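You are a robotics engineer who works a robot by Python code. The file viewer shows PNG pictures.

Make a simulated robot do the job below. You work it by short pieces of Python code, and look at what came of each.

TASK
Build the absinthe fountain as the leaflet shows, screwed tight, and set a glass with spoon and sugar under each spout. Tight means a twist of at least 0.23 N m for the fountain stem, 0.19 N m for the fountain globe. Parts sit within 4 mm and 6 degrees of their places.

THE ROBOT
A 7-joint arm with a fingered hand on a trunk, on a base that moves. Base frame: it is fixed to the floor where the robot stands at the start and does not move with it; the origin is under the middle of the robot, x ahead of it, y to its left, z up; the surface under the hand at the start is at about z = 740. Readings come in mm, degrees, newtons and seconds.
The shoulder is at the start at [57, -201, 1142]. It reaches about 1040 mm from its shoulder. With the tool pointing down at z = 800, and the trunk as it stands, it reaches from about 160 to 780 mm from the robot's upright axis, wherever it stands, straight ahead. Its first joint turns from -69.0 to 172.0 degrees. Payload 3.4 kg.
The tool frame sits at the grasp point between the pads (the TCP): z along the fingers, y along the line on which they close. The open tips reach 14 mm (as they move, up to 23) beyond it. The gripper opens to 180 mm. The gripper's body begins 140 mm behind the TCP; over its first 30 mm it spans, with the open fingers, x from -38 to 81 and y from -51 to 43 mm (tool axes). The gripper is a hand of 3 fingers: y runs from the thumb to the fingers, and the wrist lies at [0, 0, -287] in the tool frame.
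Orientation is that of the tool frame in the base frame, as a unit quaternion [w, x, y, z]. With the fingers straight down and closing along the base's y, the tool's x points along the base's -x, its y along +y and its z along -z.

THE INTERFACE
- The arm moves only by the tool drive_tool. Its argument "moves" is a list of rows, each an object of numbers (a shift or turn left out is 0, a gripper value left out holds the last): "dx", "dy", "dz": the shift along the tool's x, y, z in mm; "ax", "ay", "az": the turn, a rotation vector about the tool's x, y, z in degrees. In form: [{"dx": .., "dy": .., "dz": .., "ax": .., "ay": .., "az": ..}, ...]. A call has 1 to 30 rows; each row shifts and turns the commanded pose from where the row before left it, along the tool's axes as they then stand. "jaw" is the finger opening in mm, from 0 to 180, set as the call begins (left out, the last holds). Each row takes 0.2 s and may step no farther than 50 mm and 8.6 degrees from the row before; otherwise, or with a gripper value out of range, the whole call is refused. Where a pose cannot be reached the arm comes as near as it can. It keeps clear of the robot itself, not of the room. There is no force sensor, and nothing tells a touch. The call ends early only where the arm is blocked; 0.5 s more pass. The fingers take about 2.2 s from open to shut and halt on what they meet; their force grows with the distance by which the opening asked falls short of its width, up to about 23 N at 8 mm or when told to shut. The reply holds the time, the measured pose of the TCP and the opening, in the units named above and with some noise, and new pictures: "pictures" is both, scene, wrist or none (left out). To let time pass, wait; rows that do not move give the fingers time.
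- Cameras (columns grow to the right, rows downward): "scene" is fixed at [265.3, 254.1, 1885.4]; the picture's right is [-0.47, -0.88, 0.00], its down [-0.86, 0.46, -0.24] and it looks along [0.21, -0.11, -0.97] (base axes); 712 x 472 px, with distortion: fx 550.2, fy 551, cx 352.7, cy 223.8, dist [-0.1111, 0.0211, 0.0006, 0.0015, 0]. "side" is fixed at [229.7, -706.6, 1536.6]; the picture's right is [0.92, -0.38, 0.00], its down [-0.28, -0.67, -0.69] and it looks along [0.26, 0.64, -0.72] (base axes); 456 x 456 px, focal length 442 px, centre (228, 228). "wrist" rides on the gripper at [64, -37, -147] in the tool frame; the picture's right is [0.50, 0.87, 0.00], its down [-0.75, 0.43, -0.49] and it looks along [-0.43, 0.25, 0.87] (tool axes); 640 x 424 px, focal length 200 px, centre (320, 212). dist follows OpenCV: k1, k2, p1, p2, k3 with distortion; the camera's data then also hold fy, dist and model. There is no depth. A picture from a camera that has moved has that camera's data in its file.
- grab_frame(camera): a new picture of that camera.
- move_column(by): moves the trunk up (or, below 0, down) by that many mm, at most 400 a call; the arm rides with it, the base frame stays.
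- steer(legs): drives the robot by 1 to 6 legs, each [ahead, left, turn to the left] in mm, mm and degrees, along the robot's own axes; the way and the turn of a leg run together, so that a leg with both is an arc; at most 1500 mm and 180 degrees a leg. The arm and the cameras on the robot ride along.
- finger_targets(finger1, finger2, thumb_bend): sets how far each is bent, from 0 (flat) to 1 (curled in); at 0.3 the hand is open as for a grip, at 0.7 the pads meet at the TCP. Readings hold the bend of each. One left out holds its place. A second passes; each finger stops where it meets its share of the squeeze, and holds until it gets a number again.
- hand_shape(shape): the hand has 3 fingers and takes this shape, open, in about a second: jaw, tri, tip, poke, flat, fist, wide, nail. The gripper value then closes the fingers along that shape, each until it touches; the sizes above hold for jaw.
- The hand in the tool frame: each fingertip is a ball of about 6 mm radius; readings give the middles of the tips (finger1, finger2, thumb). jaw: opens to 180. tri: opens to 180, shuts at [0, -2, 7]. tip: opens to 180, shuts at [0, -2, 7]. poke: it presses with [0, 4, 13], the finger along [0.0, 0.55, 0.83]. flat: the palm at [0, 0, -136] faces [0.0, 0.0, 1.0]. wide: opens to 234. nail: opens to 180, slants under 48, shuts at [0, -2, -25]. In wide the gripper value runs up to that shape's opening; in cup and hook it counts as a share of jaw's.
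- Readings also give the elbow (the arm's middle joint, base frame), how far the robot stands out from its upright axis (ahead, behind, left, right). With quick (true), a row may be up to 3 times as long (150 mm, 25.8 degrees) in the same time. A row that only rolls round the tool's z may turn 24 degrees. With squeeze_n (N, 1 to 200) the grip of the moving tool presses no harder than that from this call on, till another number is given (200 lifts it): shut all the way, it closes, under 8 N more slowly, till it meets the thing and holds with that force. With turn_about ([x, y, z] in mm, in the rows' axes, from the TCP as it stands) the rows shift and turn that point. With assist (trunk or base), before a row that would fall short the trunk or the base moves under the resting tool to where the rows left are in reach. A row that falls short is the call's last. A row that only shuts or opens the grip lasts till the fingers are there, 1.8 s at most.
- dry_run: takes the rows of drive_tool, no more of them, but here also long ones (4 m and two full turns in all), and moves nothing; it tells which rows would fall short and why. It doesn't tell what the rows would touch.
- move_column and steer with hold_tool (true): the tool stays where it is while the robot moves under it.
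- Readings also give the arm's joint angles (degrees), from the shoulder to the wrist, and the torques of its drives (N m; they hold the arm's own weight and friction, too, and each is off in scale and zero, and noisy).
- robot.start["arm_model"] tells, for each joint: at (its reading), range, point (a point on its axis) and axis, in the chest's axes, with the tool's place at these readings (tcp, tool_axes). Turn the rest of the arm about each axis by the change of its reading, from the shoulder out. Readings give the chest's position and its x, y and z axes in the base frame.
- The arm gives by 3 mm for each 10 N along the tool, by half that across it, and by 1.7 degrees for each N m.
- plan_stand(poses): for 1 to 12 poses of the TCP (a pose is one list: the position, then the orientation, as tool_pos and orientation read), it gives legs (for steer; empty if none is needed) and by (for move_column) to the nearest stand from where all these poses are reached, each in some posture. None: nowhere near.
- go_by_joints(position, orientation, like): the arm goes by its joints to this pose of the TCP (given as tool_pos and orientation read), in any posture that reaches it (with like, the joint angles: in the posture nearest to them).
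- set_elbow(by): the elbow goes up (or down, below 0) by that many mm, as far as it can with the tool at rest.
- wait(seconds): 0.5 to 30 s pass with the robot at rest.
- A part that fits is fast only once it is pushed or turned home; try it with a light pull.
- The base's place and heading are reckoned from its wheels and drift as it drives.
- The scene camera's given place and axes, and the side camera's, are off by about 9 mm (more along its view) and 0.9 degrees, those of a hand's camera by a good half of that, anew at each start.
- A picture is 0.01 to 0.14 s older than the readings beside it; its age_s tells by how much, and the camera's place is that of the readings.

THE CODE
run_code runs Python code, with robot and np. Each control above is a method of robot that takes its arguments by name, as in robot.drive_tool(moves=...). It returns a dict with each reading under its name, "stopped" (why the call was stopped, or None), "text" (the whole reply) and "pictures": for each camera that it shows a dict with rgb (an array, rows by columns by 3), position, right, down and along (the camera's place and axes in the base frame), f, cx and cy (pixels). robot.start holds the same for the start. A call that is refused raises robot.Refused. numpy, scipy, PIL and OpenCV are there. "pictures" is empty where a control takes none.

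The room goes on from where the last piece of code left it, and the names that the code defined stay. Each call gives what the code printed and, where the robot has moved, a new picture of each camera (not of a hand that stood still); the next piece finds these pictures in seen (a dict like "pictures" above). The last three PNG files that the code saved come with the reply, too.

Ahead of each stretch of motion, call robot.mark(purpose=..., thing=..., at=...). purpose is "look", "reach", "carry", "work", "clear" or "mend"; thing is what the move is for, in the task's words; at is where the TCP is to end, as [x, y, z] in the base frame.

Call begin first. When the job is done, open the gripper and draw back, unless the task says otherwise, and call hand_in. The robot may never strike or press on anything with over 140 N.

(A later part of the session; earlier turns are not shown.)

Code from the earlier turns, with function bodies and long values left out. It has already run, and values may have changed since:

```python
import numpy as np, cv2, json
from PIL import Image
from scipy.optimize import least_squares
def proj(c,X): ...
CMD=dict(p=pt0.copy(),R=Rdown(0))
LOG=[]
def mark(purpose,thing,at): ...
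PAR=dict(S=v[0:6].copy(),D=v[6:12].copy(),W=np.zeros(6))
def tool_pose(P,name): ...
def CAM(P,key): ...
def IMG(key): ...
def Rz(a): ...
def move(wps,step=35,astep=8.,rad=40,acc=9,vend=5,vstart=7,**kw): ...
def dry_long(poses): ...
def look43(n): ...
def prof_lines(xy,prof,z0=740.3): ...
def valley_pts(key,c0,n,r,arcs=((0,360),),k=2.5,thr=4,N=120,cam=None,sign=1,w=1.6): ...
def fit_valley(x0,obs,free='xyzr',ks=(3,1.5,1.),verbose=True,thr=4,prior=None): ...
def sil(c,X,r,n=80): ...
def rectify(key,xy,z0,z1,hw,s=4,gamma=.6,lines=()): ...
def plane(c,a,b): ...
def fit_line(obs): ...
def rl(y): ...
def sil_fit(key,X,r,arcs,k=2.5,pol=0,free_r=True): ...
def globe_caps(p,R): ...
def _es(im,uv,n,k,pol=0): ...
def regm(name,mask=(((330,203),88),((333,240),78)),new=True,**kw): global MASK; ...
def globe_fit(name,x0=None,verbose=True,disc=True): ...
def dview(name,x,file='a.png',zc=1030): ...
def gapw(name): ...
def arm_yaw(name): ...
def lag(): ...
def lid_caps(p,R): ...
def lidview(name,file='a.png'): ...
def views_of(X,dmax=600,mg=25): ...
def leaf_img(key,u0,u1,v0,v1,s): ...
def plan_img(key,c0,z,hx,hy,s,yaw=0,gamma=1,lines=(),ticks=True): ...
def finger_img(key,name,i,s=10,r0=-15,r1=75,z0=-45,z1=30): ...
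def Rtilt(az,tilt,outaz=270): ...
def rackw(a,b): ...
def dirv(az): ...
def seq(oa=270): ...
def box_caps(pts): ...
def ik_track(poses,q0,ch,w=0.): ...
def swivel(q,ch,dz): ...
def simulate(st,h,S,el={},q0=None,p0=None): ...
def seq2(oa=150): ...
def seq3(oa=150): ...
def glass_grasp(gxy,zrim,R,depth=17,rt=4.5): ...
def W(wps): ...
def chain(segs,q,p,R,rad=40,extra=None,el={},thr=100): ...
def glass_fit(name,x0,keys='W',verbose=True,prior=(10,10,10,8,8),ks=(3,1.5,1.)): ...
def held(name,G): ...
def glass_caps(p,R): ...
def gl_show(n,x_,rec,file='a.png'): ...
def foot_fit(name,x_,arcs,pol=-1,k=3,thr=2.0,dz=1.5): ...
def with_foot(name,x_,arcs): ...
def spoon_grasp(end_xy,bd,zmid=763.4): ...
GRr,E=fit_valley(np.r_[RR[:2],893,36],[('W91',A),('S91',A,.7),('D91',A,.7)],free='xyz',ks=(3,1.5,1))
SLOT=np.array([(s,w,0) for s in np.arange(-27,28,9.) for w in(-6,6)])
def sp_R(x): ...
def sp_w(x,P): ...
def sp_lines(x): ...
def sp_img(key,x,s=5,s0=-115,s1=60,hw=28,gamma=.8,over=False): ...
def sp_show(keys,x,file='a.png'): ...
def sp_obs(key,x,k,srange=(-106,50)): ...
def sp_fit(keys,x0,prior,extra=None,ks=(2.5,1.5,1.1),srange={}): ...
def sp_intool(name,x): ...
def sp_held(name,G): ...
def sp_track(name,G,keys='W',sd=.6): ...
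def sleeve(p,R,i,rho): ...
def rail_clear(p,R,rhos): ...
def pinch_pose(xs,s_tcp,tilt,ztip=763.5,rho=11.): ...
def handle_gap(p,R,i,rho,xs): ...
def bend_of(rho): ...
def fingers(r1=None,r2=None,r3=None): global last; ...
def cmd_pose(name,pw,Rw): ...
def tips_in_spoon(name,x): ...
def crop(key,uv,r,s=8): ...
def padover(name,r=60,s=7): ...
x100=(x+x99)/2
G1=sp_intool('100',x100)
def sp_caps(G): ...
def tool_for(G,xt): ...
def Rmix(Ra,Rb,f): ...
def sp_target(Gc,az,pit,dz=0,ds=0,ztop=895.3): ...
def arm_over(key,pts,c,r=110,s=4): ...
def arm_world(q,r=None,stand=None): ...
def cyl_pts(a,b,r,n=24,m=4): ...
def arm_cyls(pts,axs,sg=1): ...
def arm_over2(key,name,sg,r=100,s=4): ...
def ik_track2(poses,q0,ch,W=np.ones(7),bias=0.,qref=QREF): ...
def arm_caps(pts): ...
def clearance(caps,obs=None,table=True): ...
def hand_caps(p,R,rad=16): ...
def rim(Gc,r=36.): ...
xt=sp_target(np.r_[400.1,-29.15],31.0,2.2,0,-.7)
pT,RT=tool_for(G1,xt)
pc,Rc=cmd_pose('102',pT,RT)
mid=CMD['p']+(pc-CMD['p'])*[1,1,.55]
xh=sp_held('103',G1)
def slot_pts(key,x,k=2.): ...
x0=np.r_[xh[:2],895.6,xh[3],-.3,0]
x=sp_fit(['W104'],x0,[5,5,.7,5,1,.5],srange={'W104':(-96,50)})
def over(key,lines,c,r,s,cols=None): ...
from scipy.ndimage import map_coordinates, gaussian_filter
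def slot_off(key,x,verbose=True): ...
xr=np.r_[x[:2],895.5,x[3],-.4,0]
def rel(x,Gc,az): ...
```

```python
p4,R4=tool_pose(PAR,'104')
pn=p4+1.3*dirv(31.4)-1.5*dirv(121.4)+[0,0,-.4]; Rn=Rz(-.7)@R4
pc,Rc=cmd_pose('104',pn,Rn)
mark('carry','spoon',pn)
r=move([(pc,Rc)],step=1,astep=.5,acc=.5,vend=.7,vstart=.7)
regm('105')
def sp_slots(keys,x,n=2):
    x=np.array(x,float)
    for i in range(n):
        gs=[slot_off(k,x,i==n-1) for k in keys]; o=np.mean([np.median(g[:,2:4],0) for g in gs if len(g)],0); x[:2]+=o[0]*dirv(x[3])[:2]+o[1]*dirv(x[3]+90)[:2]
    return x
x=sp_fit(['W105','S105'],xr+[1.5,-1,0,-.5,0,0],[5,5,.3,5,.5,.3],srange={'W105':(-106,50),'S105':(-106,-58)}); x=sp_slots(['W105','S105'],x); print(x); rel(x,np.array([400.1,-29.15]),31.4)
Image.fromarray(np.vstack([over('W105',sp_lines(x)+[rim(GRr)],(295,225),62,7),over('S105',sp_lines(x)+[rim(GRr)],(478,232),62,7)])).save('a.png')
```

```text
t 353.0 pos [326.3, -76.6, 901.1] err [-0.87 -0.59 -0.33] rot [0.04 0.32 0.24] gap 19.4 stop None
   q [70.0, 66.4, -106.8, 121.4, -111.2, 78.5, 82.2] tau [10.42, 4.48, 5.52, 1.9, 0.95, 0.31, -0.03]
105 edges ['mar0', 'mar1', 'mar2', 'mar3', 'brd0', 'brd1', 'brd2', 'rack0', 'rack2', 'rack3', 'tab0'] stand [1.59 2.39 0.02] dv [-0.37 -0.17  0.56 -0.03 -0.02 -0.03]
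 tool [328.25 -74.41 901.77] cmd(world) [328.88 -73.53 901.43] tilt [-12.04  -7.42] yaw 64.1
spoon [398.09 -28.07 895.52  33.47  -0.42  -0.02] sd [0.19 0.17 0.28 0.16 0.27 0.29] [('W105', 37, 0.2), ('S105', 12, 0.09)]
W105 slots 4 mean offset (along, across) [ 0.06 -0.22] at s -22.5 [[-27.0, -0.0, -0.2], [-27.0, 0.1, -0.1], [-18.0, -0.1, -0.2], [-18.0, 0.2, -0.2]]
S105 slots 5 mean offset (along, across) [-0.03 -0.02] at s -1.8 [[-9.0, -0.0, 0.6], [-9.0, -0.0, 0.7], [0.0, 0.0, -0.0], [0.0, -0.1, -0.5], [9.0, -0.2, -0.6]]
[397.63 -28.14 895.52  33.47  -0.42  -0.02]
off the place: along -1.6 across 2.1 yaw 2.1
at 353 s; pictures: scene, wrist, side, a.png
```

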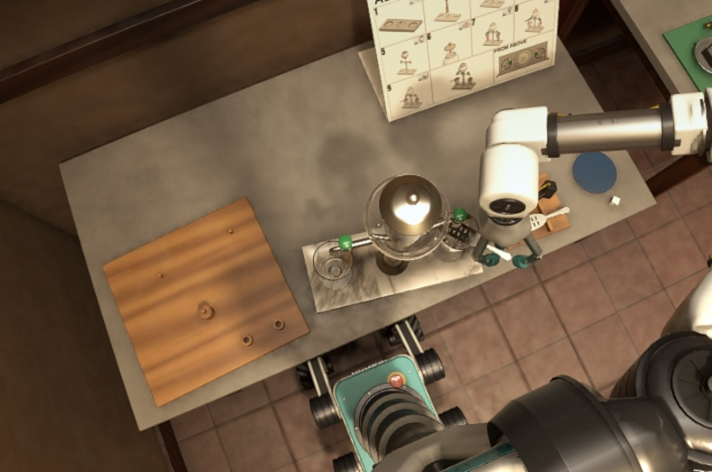

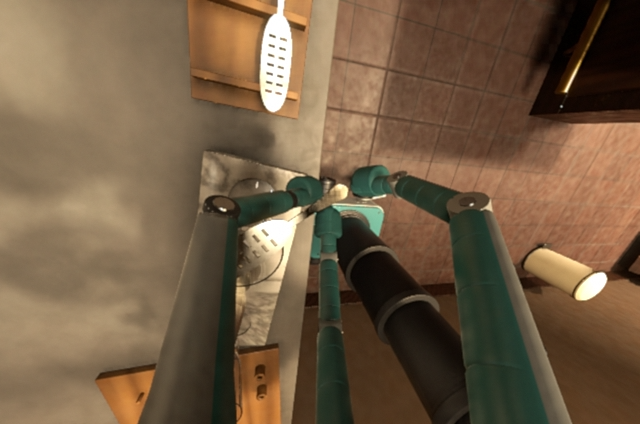

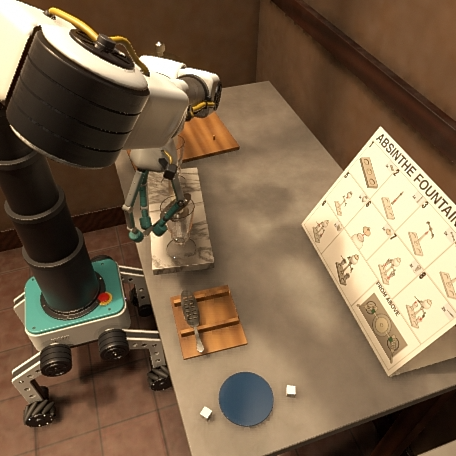

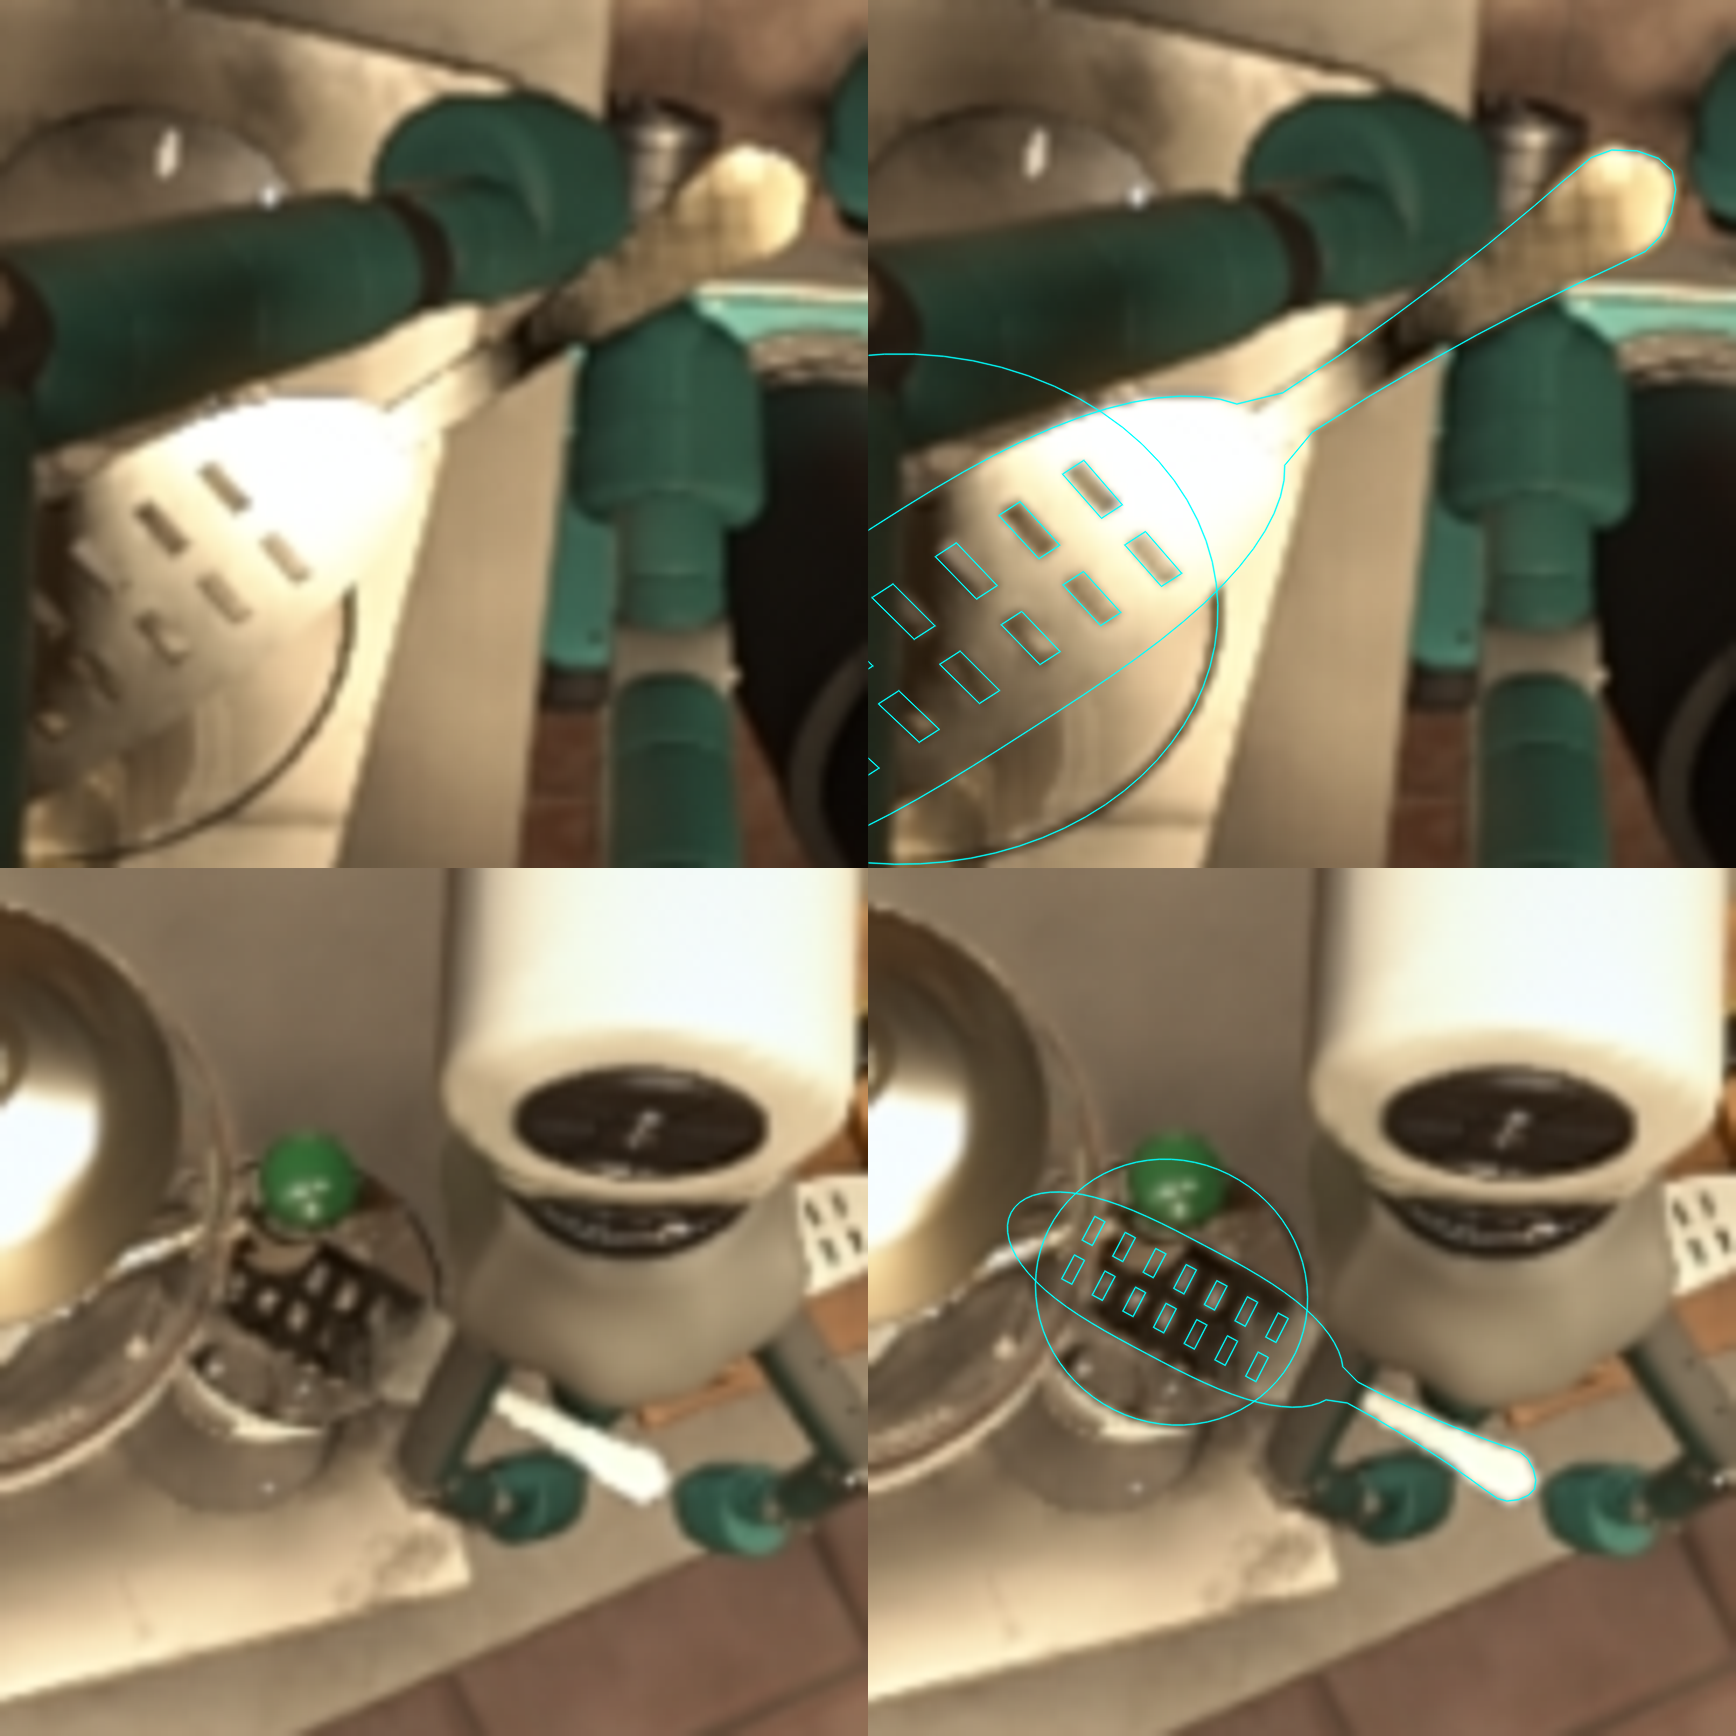

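```python
mark('mend','spoon',tool_pose(PAR,'105')[0])
r=fingers(18,None,None)
regm('106')
xh=sp_held('106',G1); gp=sp_w(xh,[-80,0,0])[0]
x=sp_fit(['W106','S106'],xh,[5,5,3,5,2,.5],srange={'W106':(-96,50),'S106':(-96,-58)},extra=lambda y:(sp_w(y,[-80,0,0])[0]-gp)/[.7,.7,.3]); x=sp_slots(['W106'],x); slot_off('S106',x); print(x,xh); rel(x,np.array([400.1,-29.15]),31.4)
Image.fromarray(np.vstack([over('W106',sp_lines(x)+[rim(GRr)],(295,225),62,7),over('S106',sp_lines(x)+[rim(GRr)],(478,232),62,7)])).save('a.png')
```

```text
tips [[18.1, 10.2, 7.4], [-10.7, 5.7, 7.9], [0.5, -11.6, 8.1]] rho [20.8 12.1 11.6] bend [0.63, 0.67, 0.68] None pos [326.5, -76.6, 901.2]
106 edges ['mar0', 'mar1', 'mar2', 'mar3', 'brd0', 'brd1', 'brd2', 'rack0', 'rack2', 'rack3', 'tab0'] stand [1.58 2.39 0.02] dv [-0.32 -0.11  0.65 -0.03 -0.01 -0.03]
 tool [328.5  -74.33 901.95] cmd(world) [328.87 -73.53 901.43] tilt [-12.03  -7.44] yaw 64.1
spoon [401.48 -31.24 901.92  30.66   4.96   0.04] sd [0.27 0.26 0.58 0.22 0.45 0.55] [('W106', 30, 0.38), ('S106', 7, 0.36)]
W106 slots 3 mean offset (along, across) [-0.16 -0.15] at s -24.0 [[-27.0, 0.1, 0.0], [-27.0, -0.2, -0.2], [-18.0, -0.5, -0.2]]
S106 slots 0 mean offset (along, across) None at s None []
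[399.58 -32.2  901.92  30.66   4.96   0.04] [400.7  -31.   898.17  30.47   2.23   0.19]
off the place: along -2.0 across -2.3 yaw -0.7
at 354 s; pictures: scene, wrist, side, a.png
```

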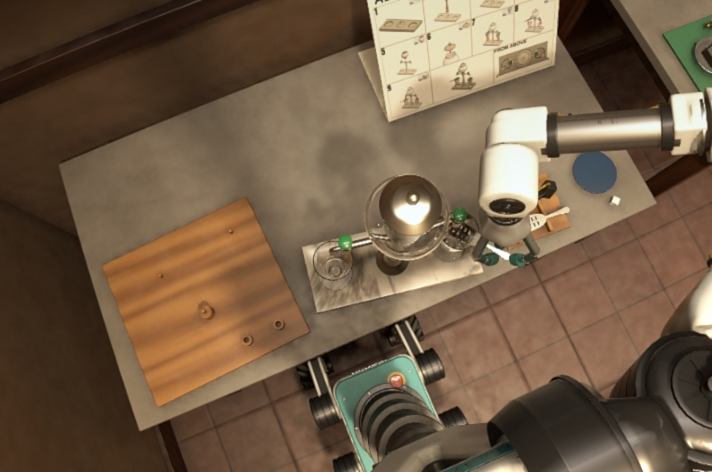

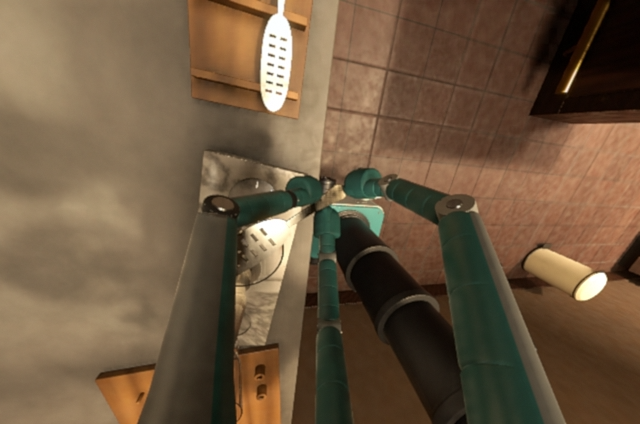

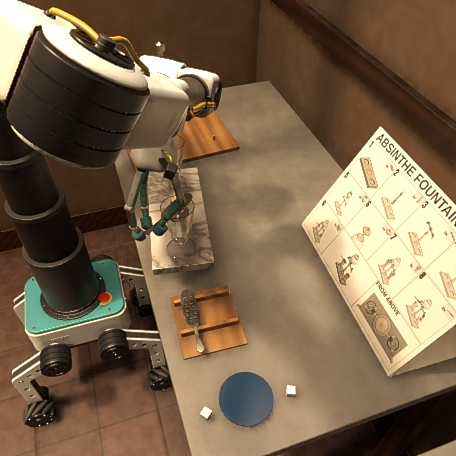

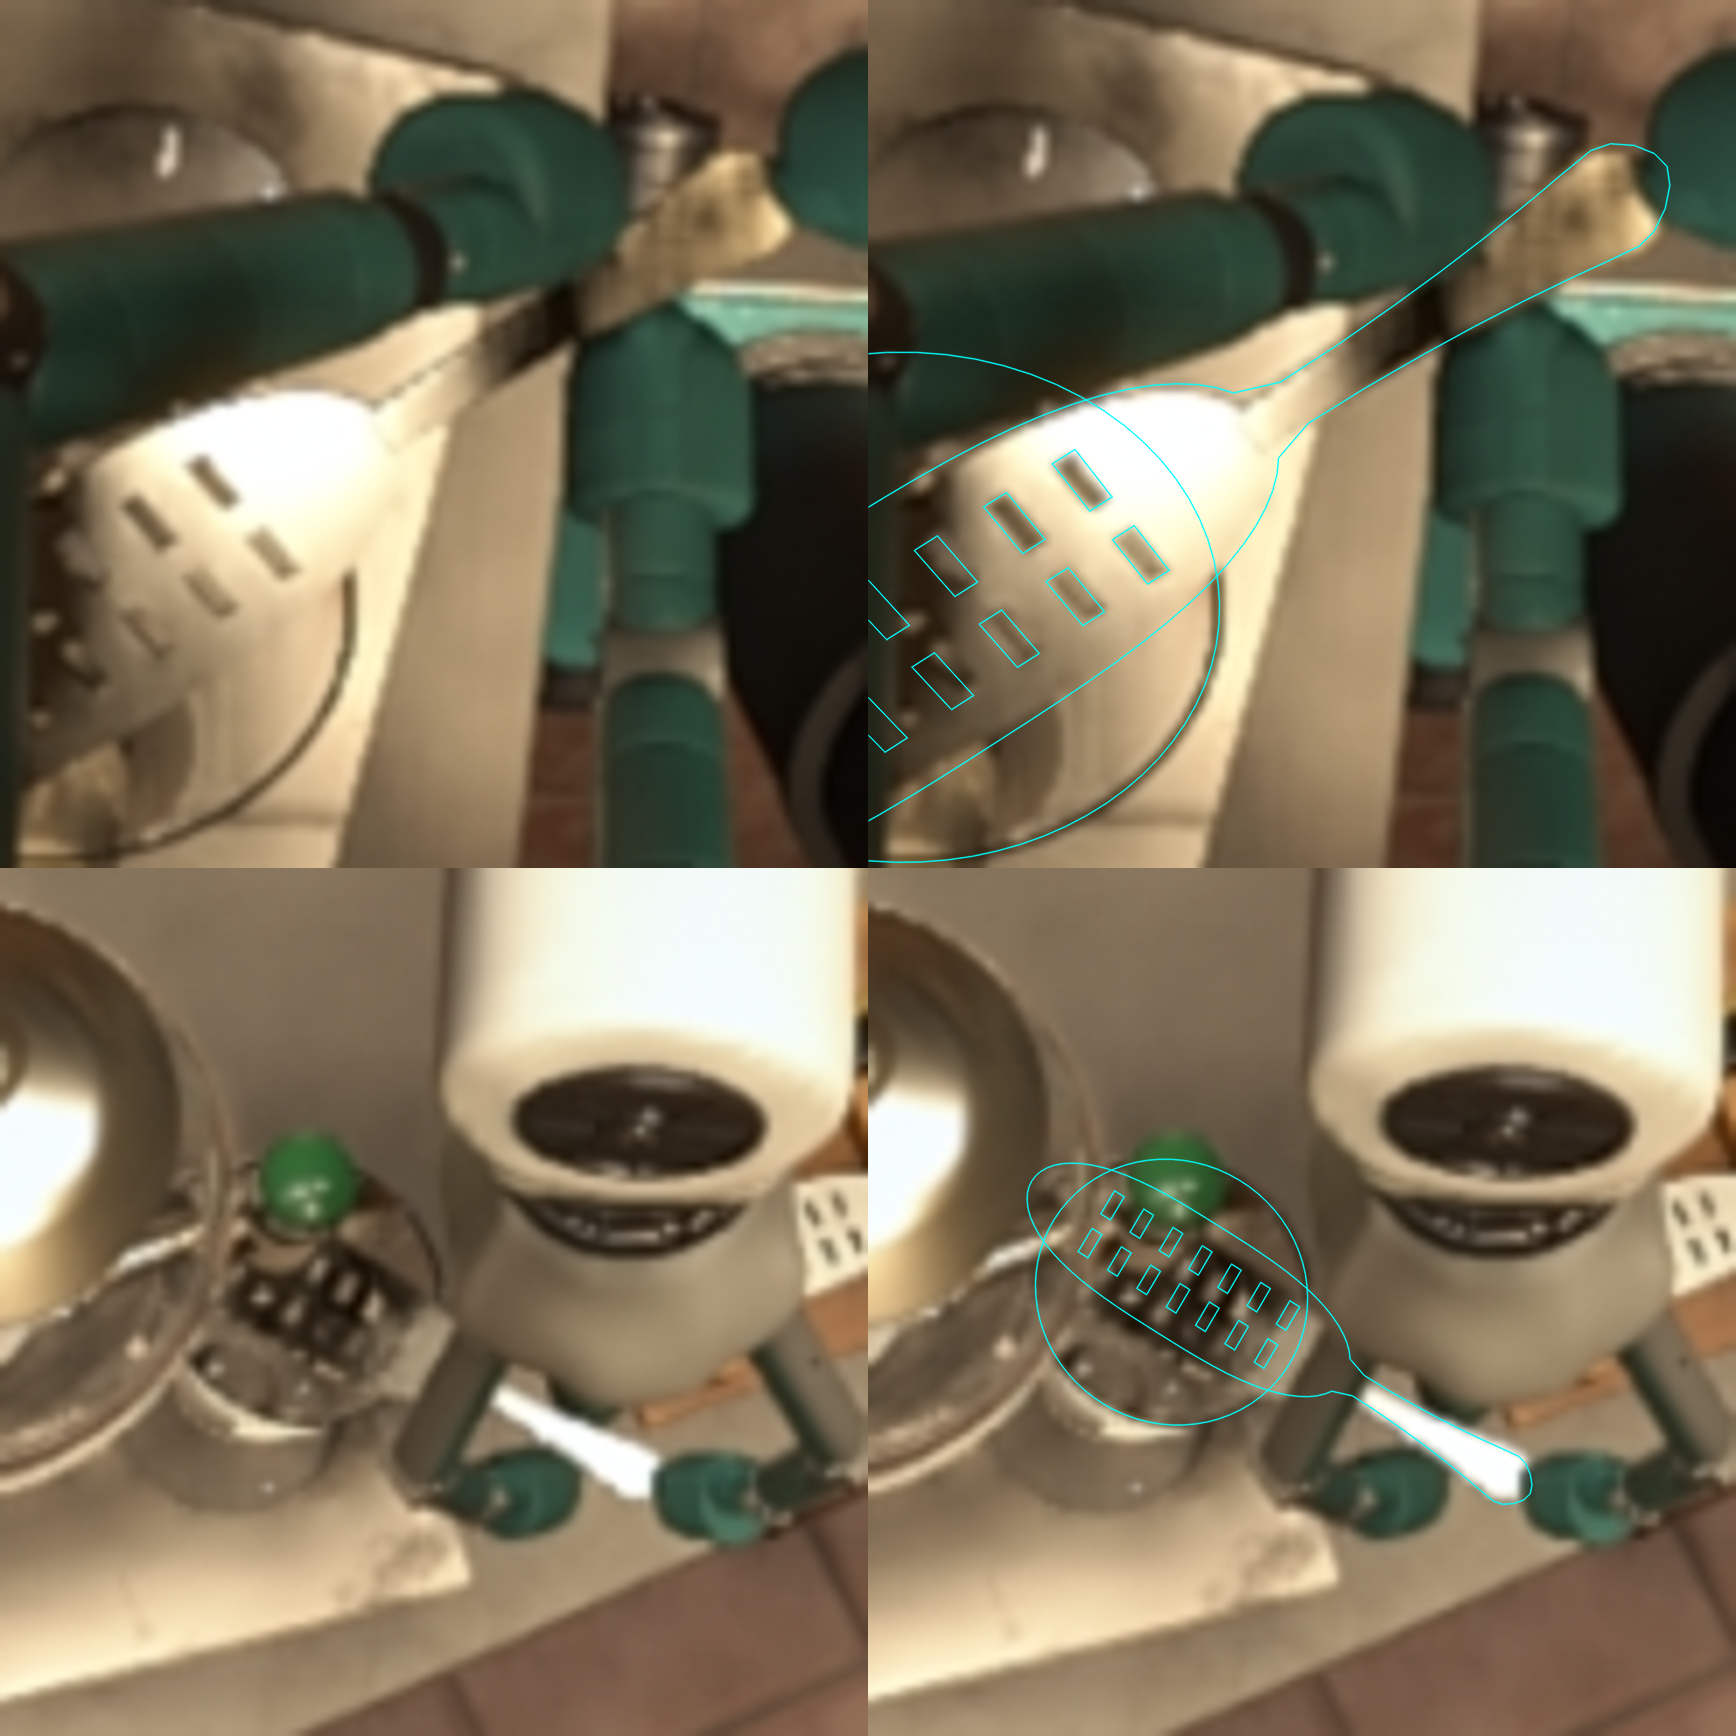

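```python
def sp_joint(keys,x0,prior=(5,5,3,5,2,.3),hkeys=None,hr=(-98,-58),it=3,verbose=True):
    x=np.array(x0,float); x0=x.copy(); Cs={k:CAM(PAR,k) for k in keys}
    for i in range(it):
        S_=[]
        for k in keys:
            g=slot_off(k,x,False); g=g[(np.abs(g[:,2:4])<2.15).all(1)]
            S_.append((np.c_[g[:,:2],0*g[:,0]],proj(Cs[k],sp_w(x,np.c_[g[:,:2]+g[:,2:4],0*g[:,0]])) if len(g) else np.zeros((0,2))))
        O=[sp_obs(k,x,1.5,hr) for k in keys]
        def res(y,sep=False):
            r=[((proj(Cs[k],sp_w(y,P))-uv)/.25).ravel() if len(P) else np.zeros(0) for k,(P,uv) in zip(keys,S_)]
            r+=[np.sum((proj(Cs[k],sp_w(y,P))-uv)*n,1)/.7 if len(P) else np.zeros(0) for k,(P,uv,n) in zip(keys,O)]
            return r if sep else np.concatenate(r+[(y-x0)/np.array(prior)])
        s=least_squares(res,x,loss='soft_l1'); x=s.x
    if verbose: print('spoon',x,'sd',np.sqrt(np.diag(np.linalg.pinv(s.jac.T@s.jac))),[len(r) for r in res(x,True)])
    return x
GRc=np.array([400.1,-29.15])
for n in ('104','105','106'):
    x=sp_joint(['W'+n,'S'+n],[398,-28.3,895.8,33,0,0]); rel(x,GRc,31.4)
Image.fromarray(np.vstack([over('W106',sp_lines(x)+[rim(GRr)],(295,225),62,7),over('S106',sp_lines(x)+[rim(GRr)],(478,232),62,7)])).save('a.png')
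```

```text
spoon [397.07 -28.29 896.38  32.38  -0.33   0.07] sd [0.13 0.19 0.43 0.25 0.62 0.31] [8, 10, 7, 9]
off the place: along -2.1 across 2.3 yaw 1.0
spoon [397.67 -28.11 895.58  33.57  -0.06   0.06] sd [0.13 0.18 0.4  0.25 0.61 0.31] [8, 10, 7, 8]
off the place: along -1.5 across 2.2 yaw 2.2
spoon [399.46 -28.5  894.8   32.96  -0.26   0.05] sd [0.12 0.18 0.42 0.24 0.63 0.3 ] [8, 14, 7, 9]
off the place: along -0.2 across 0.9 yaw 1.6
at 354 s; pictures: a.png
```

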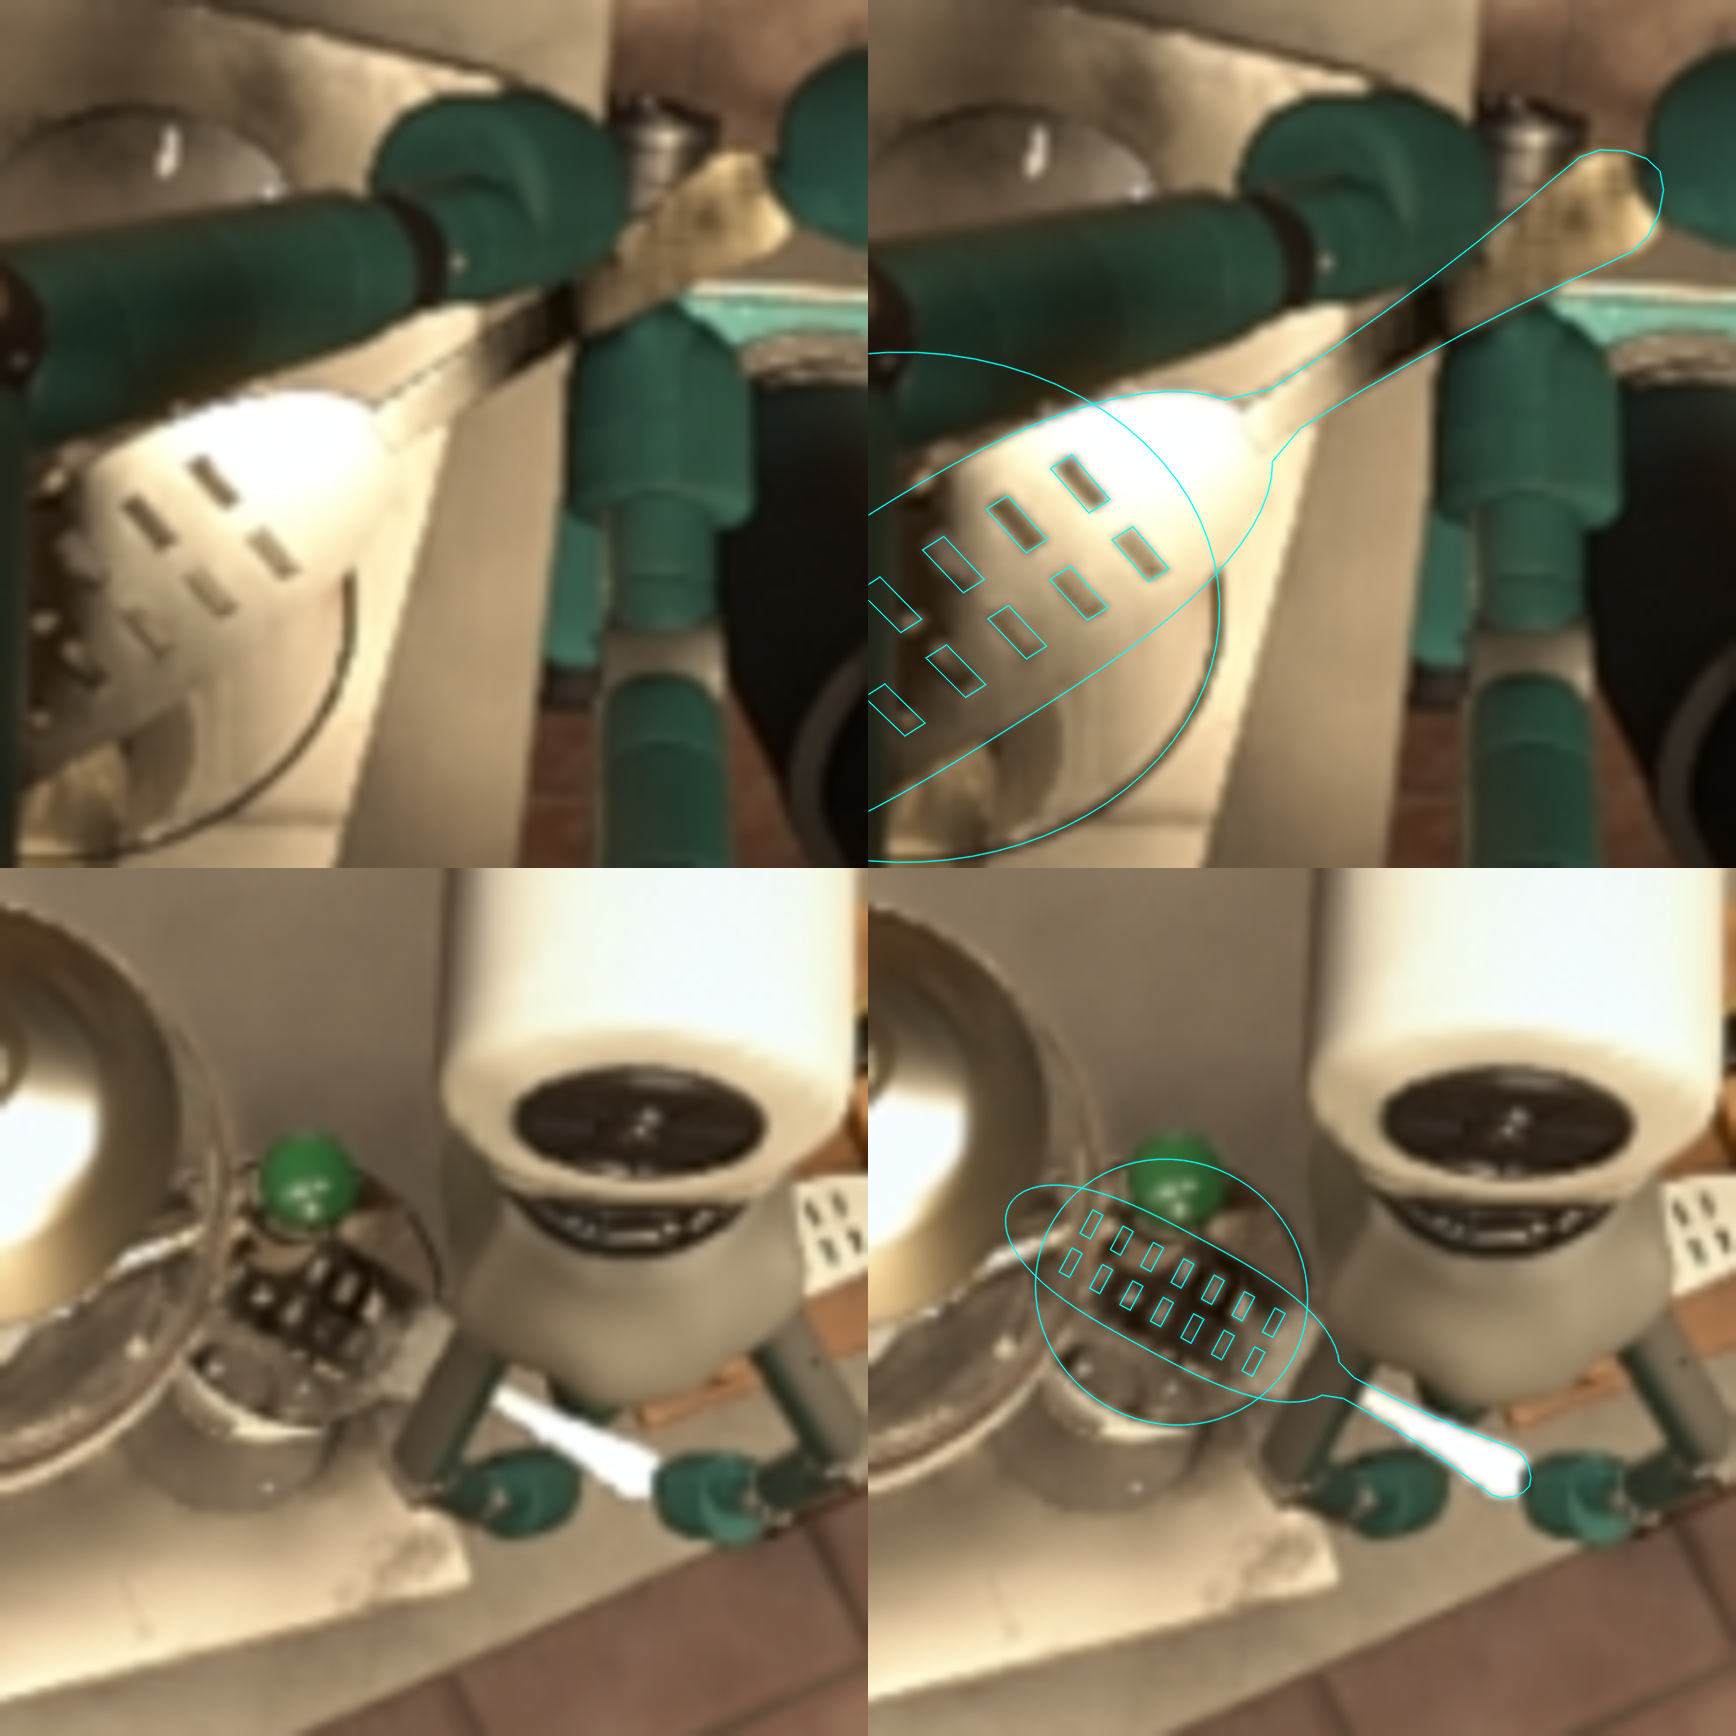

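```python
mark('clear','spoon',tool_pose(PAR,'106')[0])
r=fingers(32,20,20)
regm('107')
x=sp_joint(['W107','S107'],[399.5,-28.5,895.3,33,0,0],prior=(5,5,1,5,.3,.3),hr=(-106,-58)); rel(x,GRc,31.4); XSR=x.copy()
Image.fromarray(np.vstack([over('W107',sp_lines(x)+[rim(GRr)],(295,225),62,7),over('S107',sp_lines(x)+[rim(GRr)],(478,232),62,7)])).save('a.png')
```

```text
tips [[28.8, 15.6, 7.6], [-19.2, 10.7, 8.0], [-0.5, -22.5, 7.5]] rho [32.8 22.  22.5] bend [0.58, 0.63, 0.63] None pos [326.5, -76.5, 901.2]
107 edges ['mar0', 'mar1', 'mar2', 'mar3', 'brd0', 'brd1', 'brd2', 'rack0', 'rack2', 'rack3', 'tab0'] stand [1.57 2.39 0.02] dv [-0.41 -0.16  0.53 -0.02 -0.02 -0.02]
 tool [328.41 -74.32 901.84] cmd(world) [328.85 -73.54 901.43] tilt [-12.01  -7.42] yaw 64.1
spoon [400.08 -28.46 894.98  32.31  -0.16   0.01] sd [0.14 0.18 0.34 0.2  0.29 0.3 ] [4, 14, 16, 21]
off the place: along 0.3 across 0.6 yaw 0.9
at 355 s; pictures: scene, wrist, side, a.png
```

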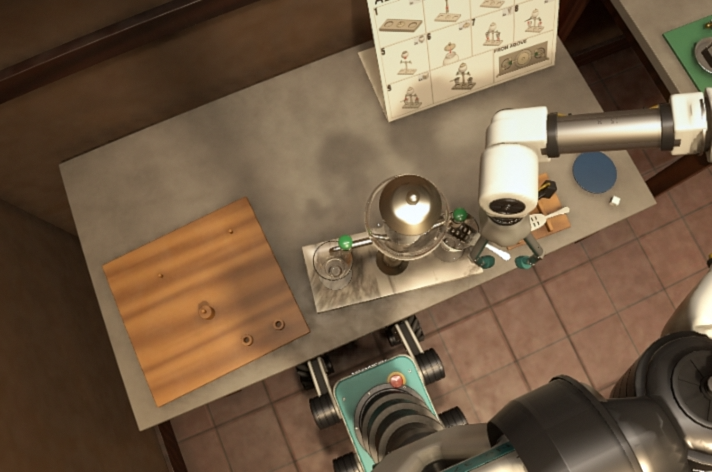

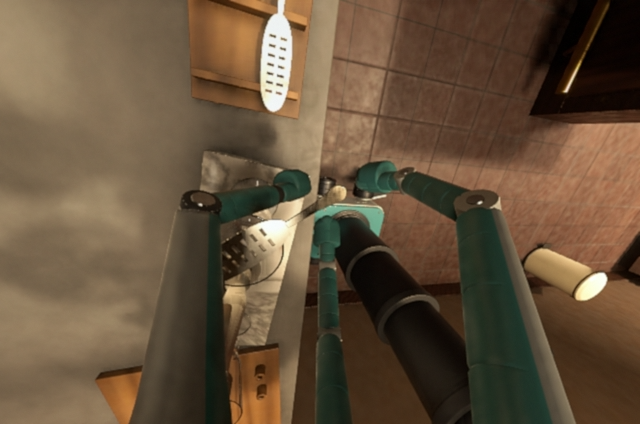

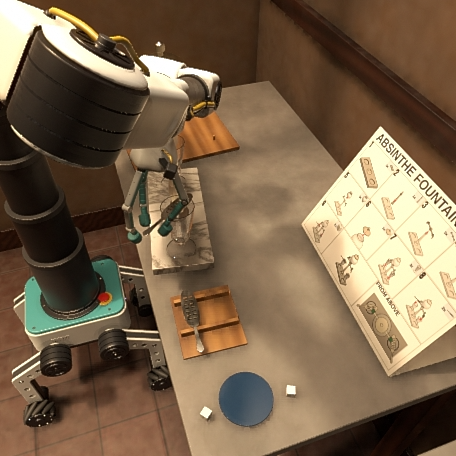

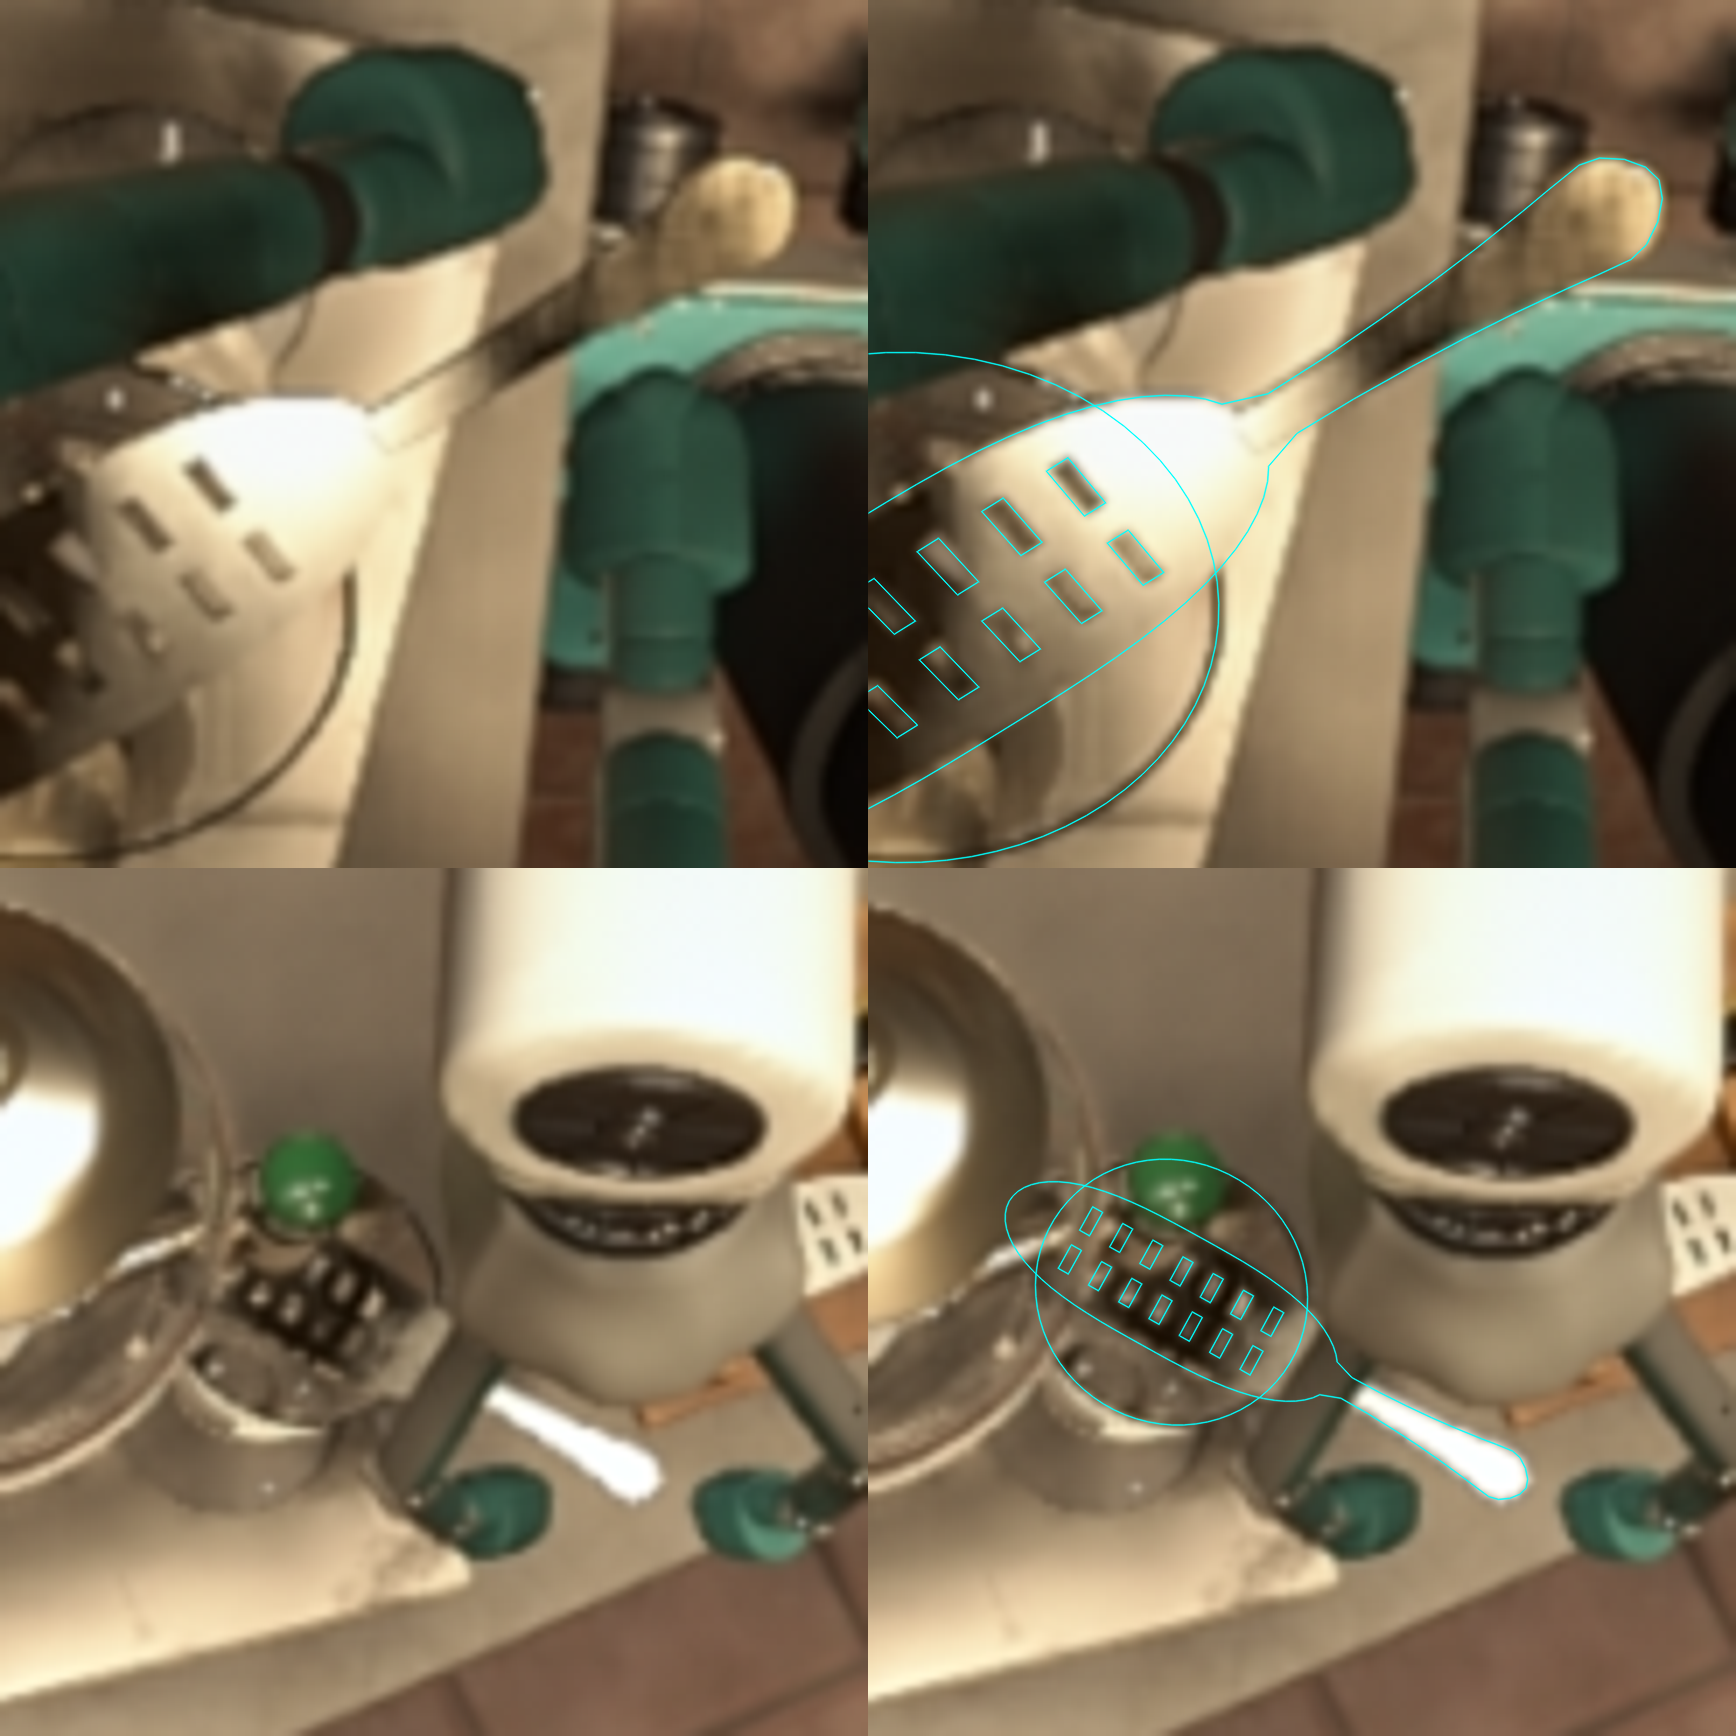

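```python
for c,r in LOG:
    if 255<r['clock']<322 and 'elbow' in r: print(r['clock'],r['tool_pos'],np.round(r['joint angles']).tolist(),r['elbow'],r['chest position'][2])
xs2=sp_joint(['W102','W103','S101','W101','D107'][:4],[362.5,-196.6,764,82.5,0,0],prior=(3,3,.3,3,.2,.2),hr=(-106,-58))
```

```text
255.1 [400.1, 513.6, 843.8] [72.0, 29.0, -120.0, 118.0, -124.0, 66.0, 75.0] [601.7, 271.3, 1293.4] 1416.2
256.7 [398.5, 514.4, 802.8] [68.0, 28.0, -120.0, 112.0, -128.0, 64.0, 74.0] [589.6, 276.6, 1268.7] 1416.2
257.9 [398.9, 514.1, 802.9] [68.0, 28.0, -120.0, 112.0, -128.0, 64.0, 74.0] [590.6, 275.2, 1265.6] 1416.2
259.3 [400.9, 510.5, 836.9] [71.0, 30.0, -119.0, 117.0, -126.0, 66.0, 74.0] [597.2, 264.2, 1287.7] 1416.2
265.6 [424.0, 85.1, 1214.7] [96.0, 135.0, -78.0, 134.0, -82.0, 104.0, 84.0] [118.5, -70.8, 1414.0] 1432.2
267.0 [426.8, 84.4, 1197.3] [96.0, 135.0, -81.0, 135.0, -84.0, 102.0, 84.0] [114.4, -69.7, 1411.6] 1432.2
268.0 [426.4, 85.6, 1192.6] [96.0, 135.0, -82.0, 135.0, -85.0, 101.0, 84.0] [116.3, -69.9, 1410.9] 1432.2
271.0 [426.5, 84.2, 1226.9] [94.0, 134.0, -75.0, 134.0, -80.0, 105.0, 85.0] [120.9, -75.9, 1424.0] 1432.2
280.2 [558.8, -252.8, 949.4] [78.0, 73.0, -104.0, 101.0, -120.0, 59.0, -105.0] [206.0, -339.8, 1396.7] 1429.7
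281.9 [565.7, -255.0, 920.9] [77.0, 71.0, -105.0, 98.0, -121.0, 57.0, -105.0] [223.7, -335.0, 1380.9] 1420.4
283.7 [566.2, -254.5, 858.6] [73.0, 67.0, -107.0, 92.0, -123.0, 51.0, -102.0] [241.2, -327.3, 1352.3] 1410.7
285.1 [566.2, -254.4, 858.4] [73.0, 67.0, -107.0, 92.0, -123.0, 51.0, -102.0] [241.2, -327.3, 1352.3] 1410.6
286.6 [565.1, -253.6, 888.0] [75.0, 70.0, -106.0, 96.0, -122.0, 54.0, -103.0] [231.0, -332.0, 1361.3] 1410.6
289.2 [658.2, -62.3, 951.4] [80.0, 43.0, -100.0, 91.0, -118.0, 78.0, -75.0] [381.1, -231.4, 1350.5] 1407.8
295.6 [474.1, 281.4, 907.4] [84.0, -6.0, -119.0, 80.0, -89.0, 81.0, 5.0] [487.8, 64.0, 1348.6] 1404.6
297.7 [454.3, 203.2, 887.6] [85.0, 5.0, -123.0, 94.0, -96.0, 75.0, 10.0] [487.7, -11.4, 1353.6] 1404.6
299.7 [454.4, 201.9, 877.1] [84.0, 5.0, -123.0, 92.0, -95.0, 75.0, 8.0] [485.9, -7.1, 1346.6] 1404.6
300.6 [454.6, 202.0, 874.9] [84.0, 5.0, -123.0, 91.0, -95.0, 75.0, 8.0] [485.5, -6.9, 1344.7] 1404.6
301.1 [455.0, 202.1, 874.6] [84.0, 5.0, -123.0, 91.0, -95.0, 75.0, 8.0] [485.5, -6.9, 1344.7] 1404.6
302.6 [454.9, 202.6, 873.7] [84.0, 4.0, -123.0, 91.0, -95.0, 75.0, 8.0] [485.3, -4.4, 1342.5] 1404.6
304.9 [500.0, 286.6, 948.1] [88.0, -4.0, -116.0, 80.0, -87.0, 83.0, 3.0] [490.7, 52.8, 1375.3] 1403.1
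311.3 [586.0, -465.4, 920.5] [79.0, 76.0, -116.0, 60.0, -63.0, 38.0, 36.0] [190.7, -345.1, 1371.3] 1408.1
313.3 [585.8, -462.5, 857.7] [68.0, 70.0, -114.0, 54.0, -53.0, 32.0, 29.0] [216.4, -332.1, 1340.2] 1408.5
315.6 [586.4, -462.1, 858.1] [68.0, 71.0, -114.0, 54.0, -53.0, 32.0, 30.0] [215.9, -335.2, 1338.7] 1408.5
320.7 [376.2, -117.9, 907.3] [69.0, 89.0, -110.0, 112.0, -86.0, 42.0, -8.0] [103.0, -353.6, 1385.5] 1408.2
spoon [ 362.48 -196.57  764.34   82.53   -0.03    0.04] sd [0.05 0.05 0.11 0.11 0.15 0.2 ] [28, 28, 28, 28, 2, 0, 21, 18]
at 355 s; pictures: none, as the robot has not moved
```

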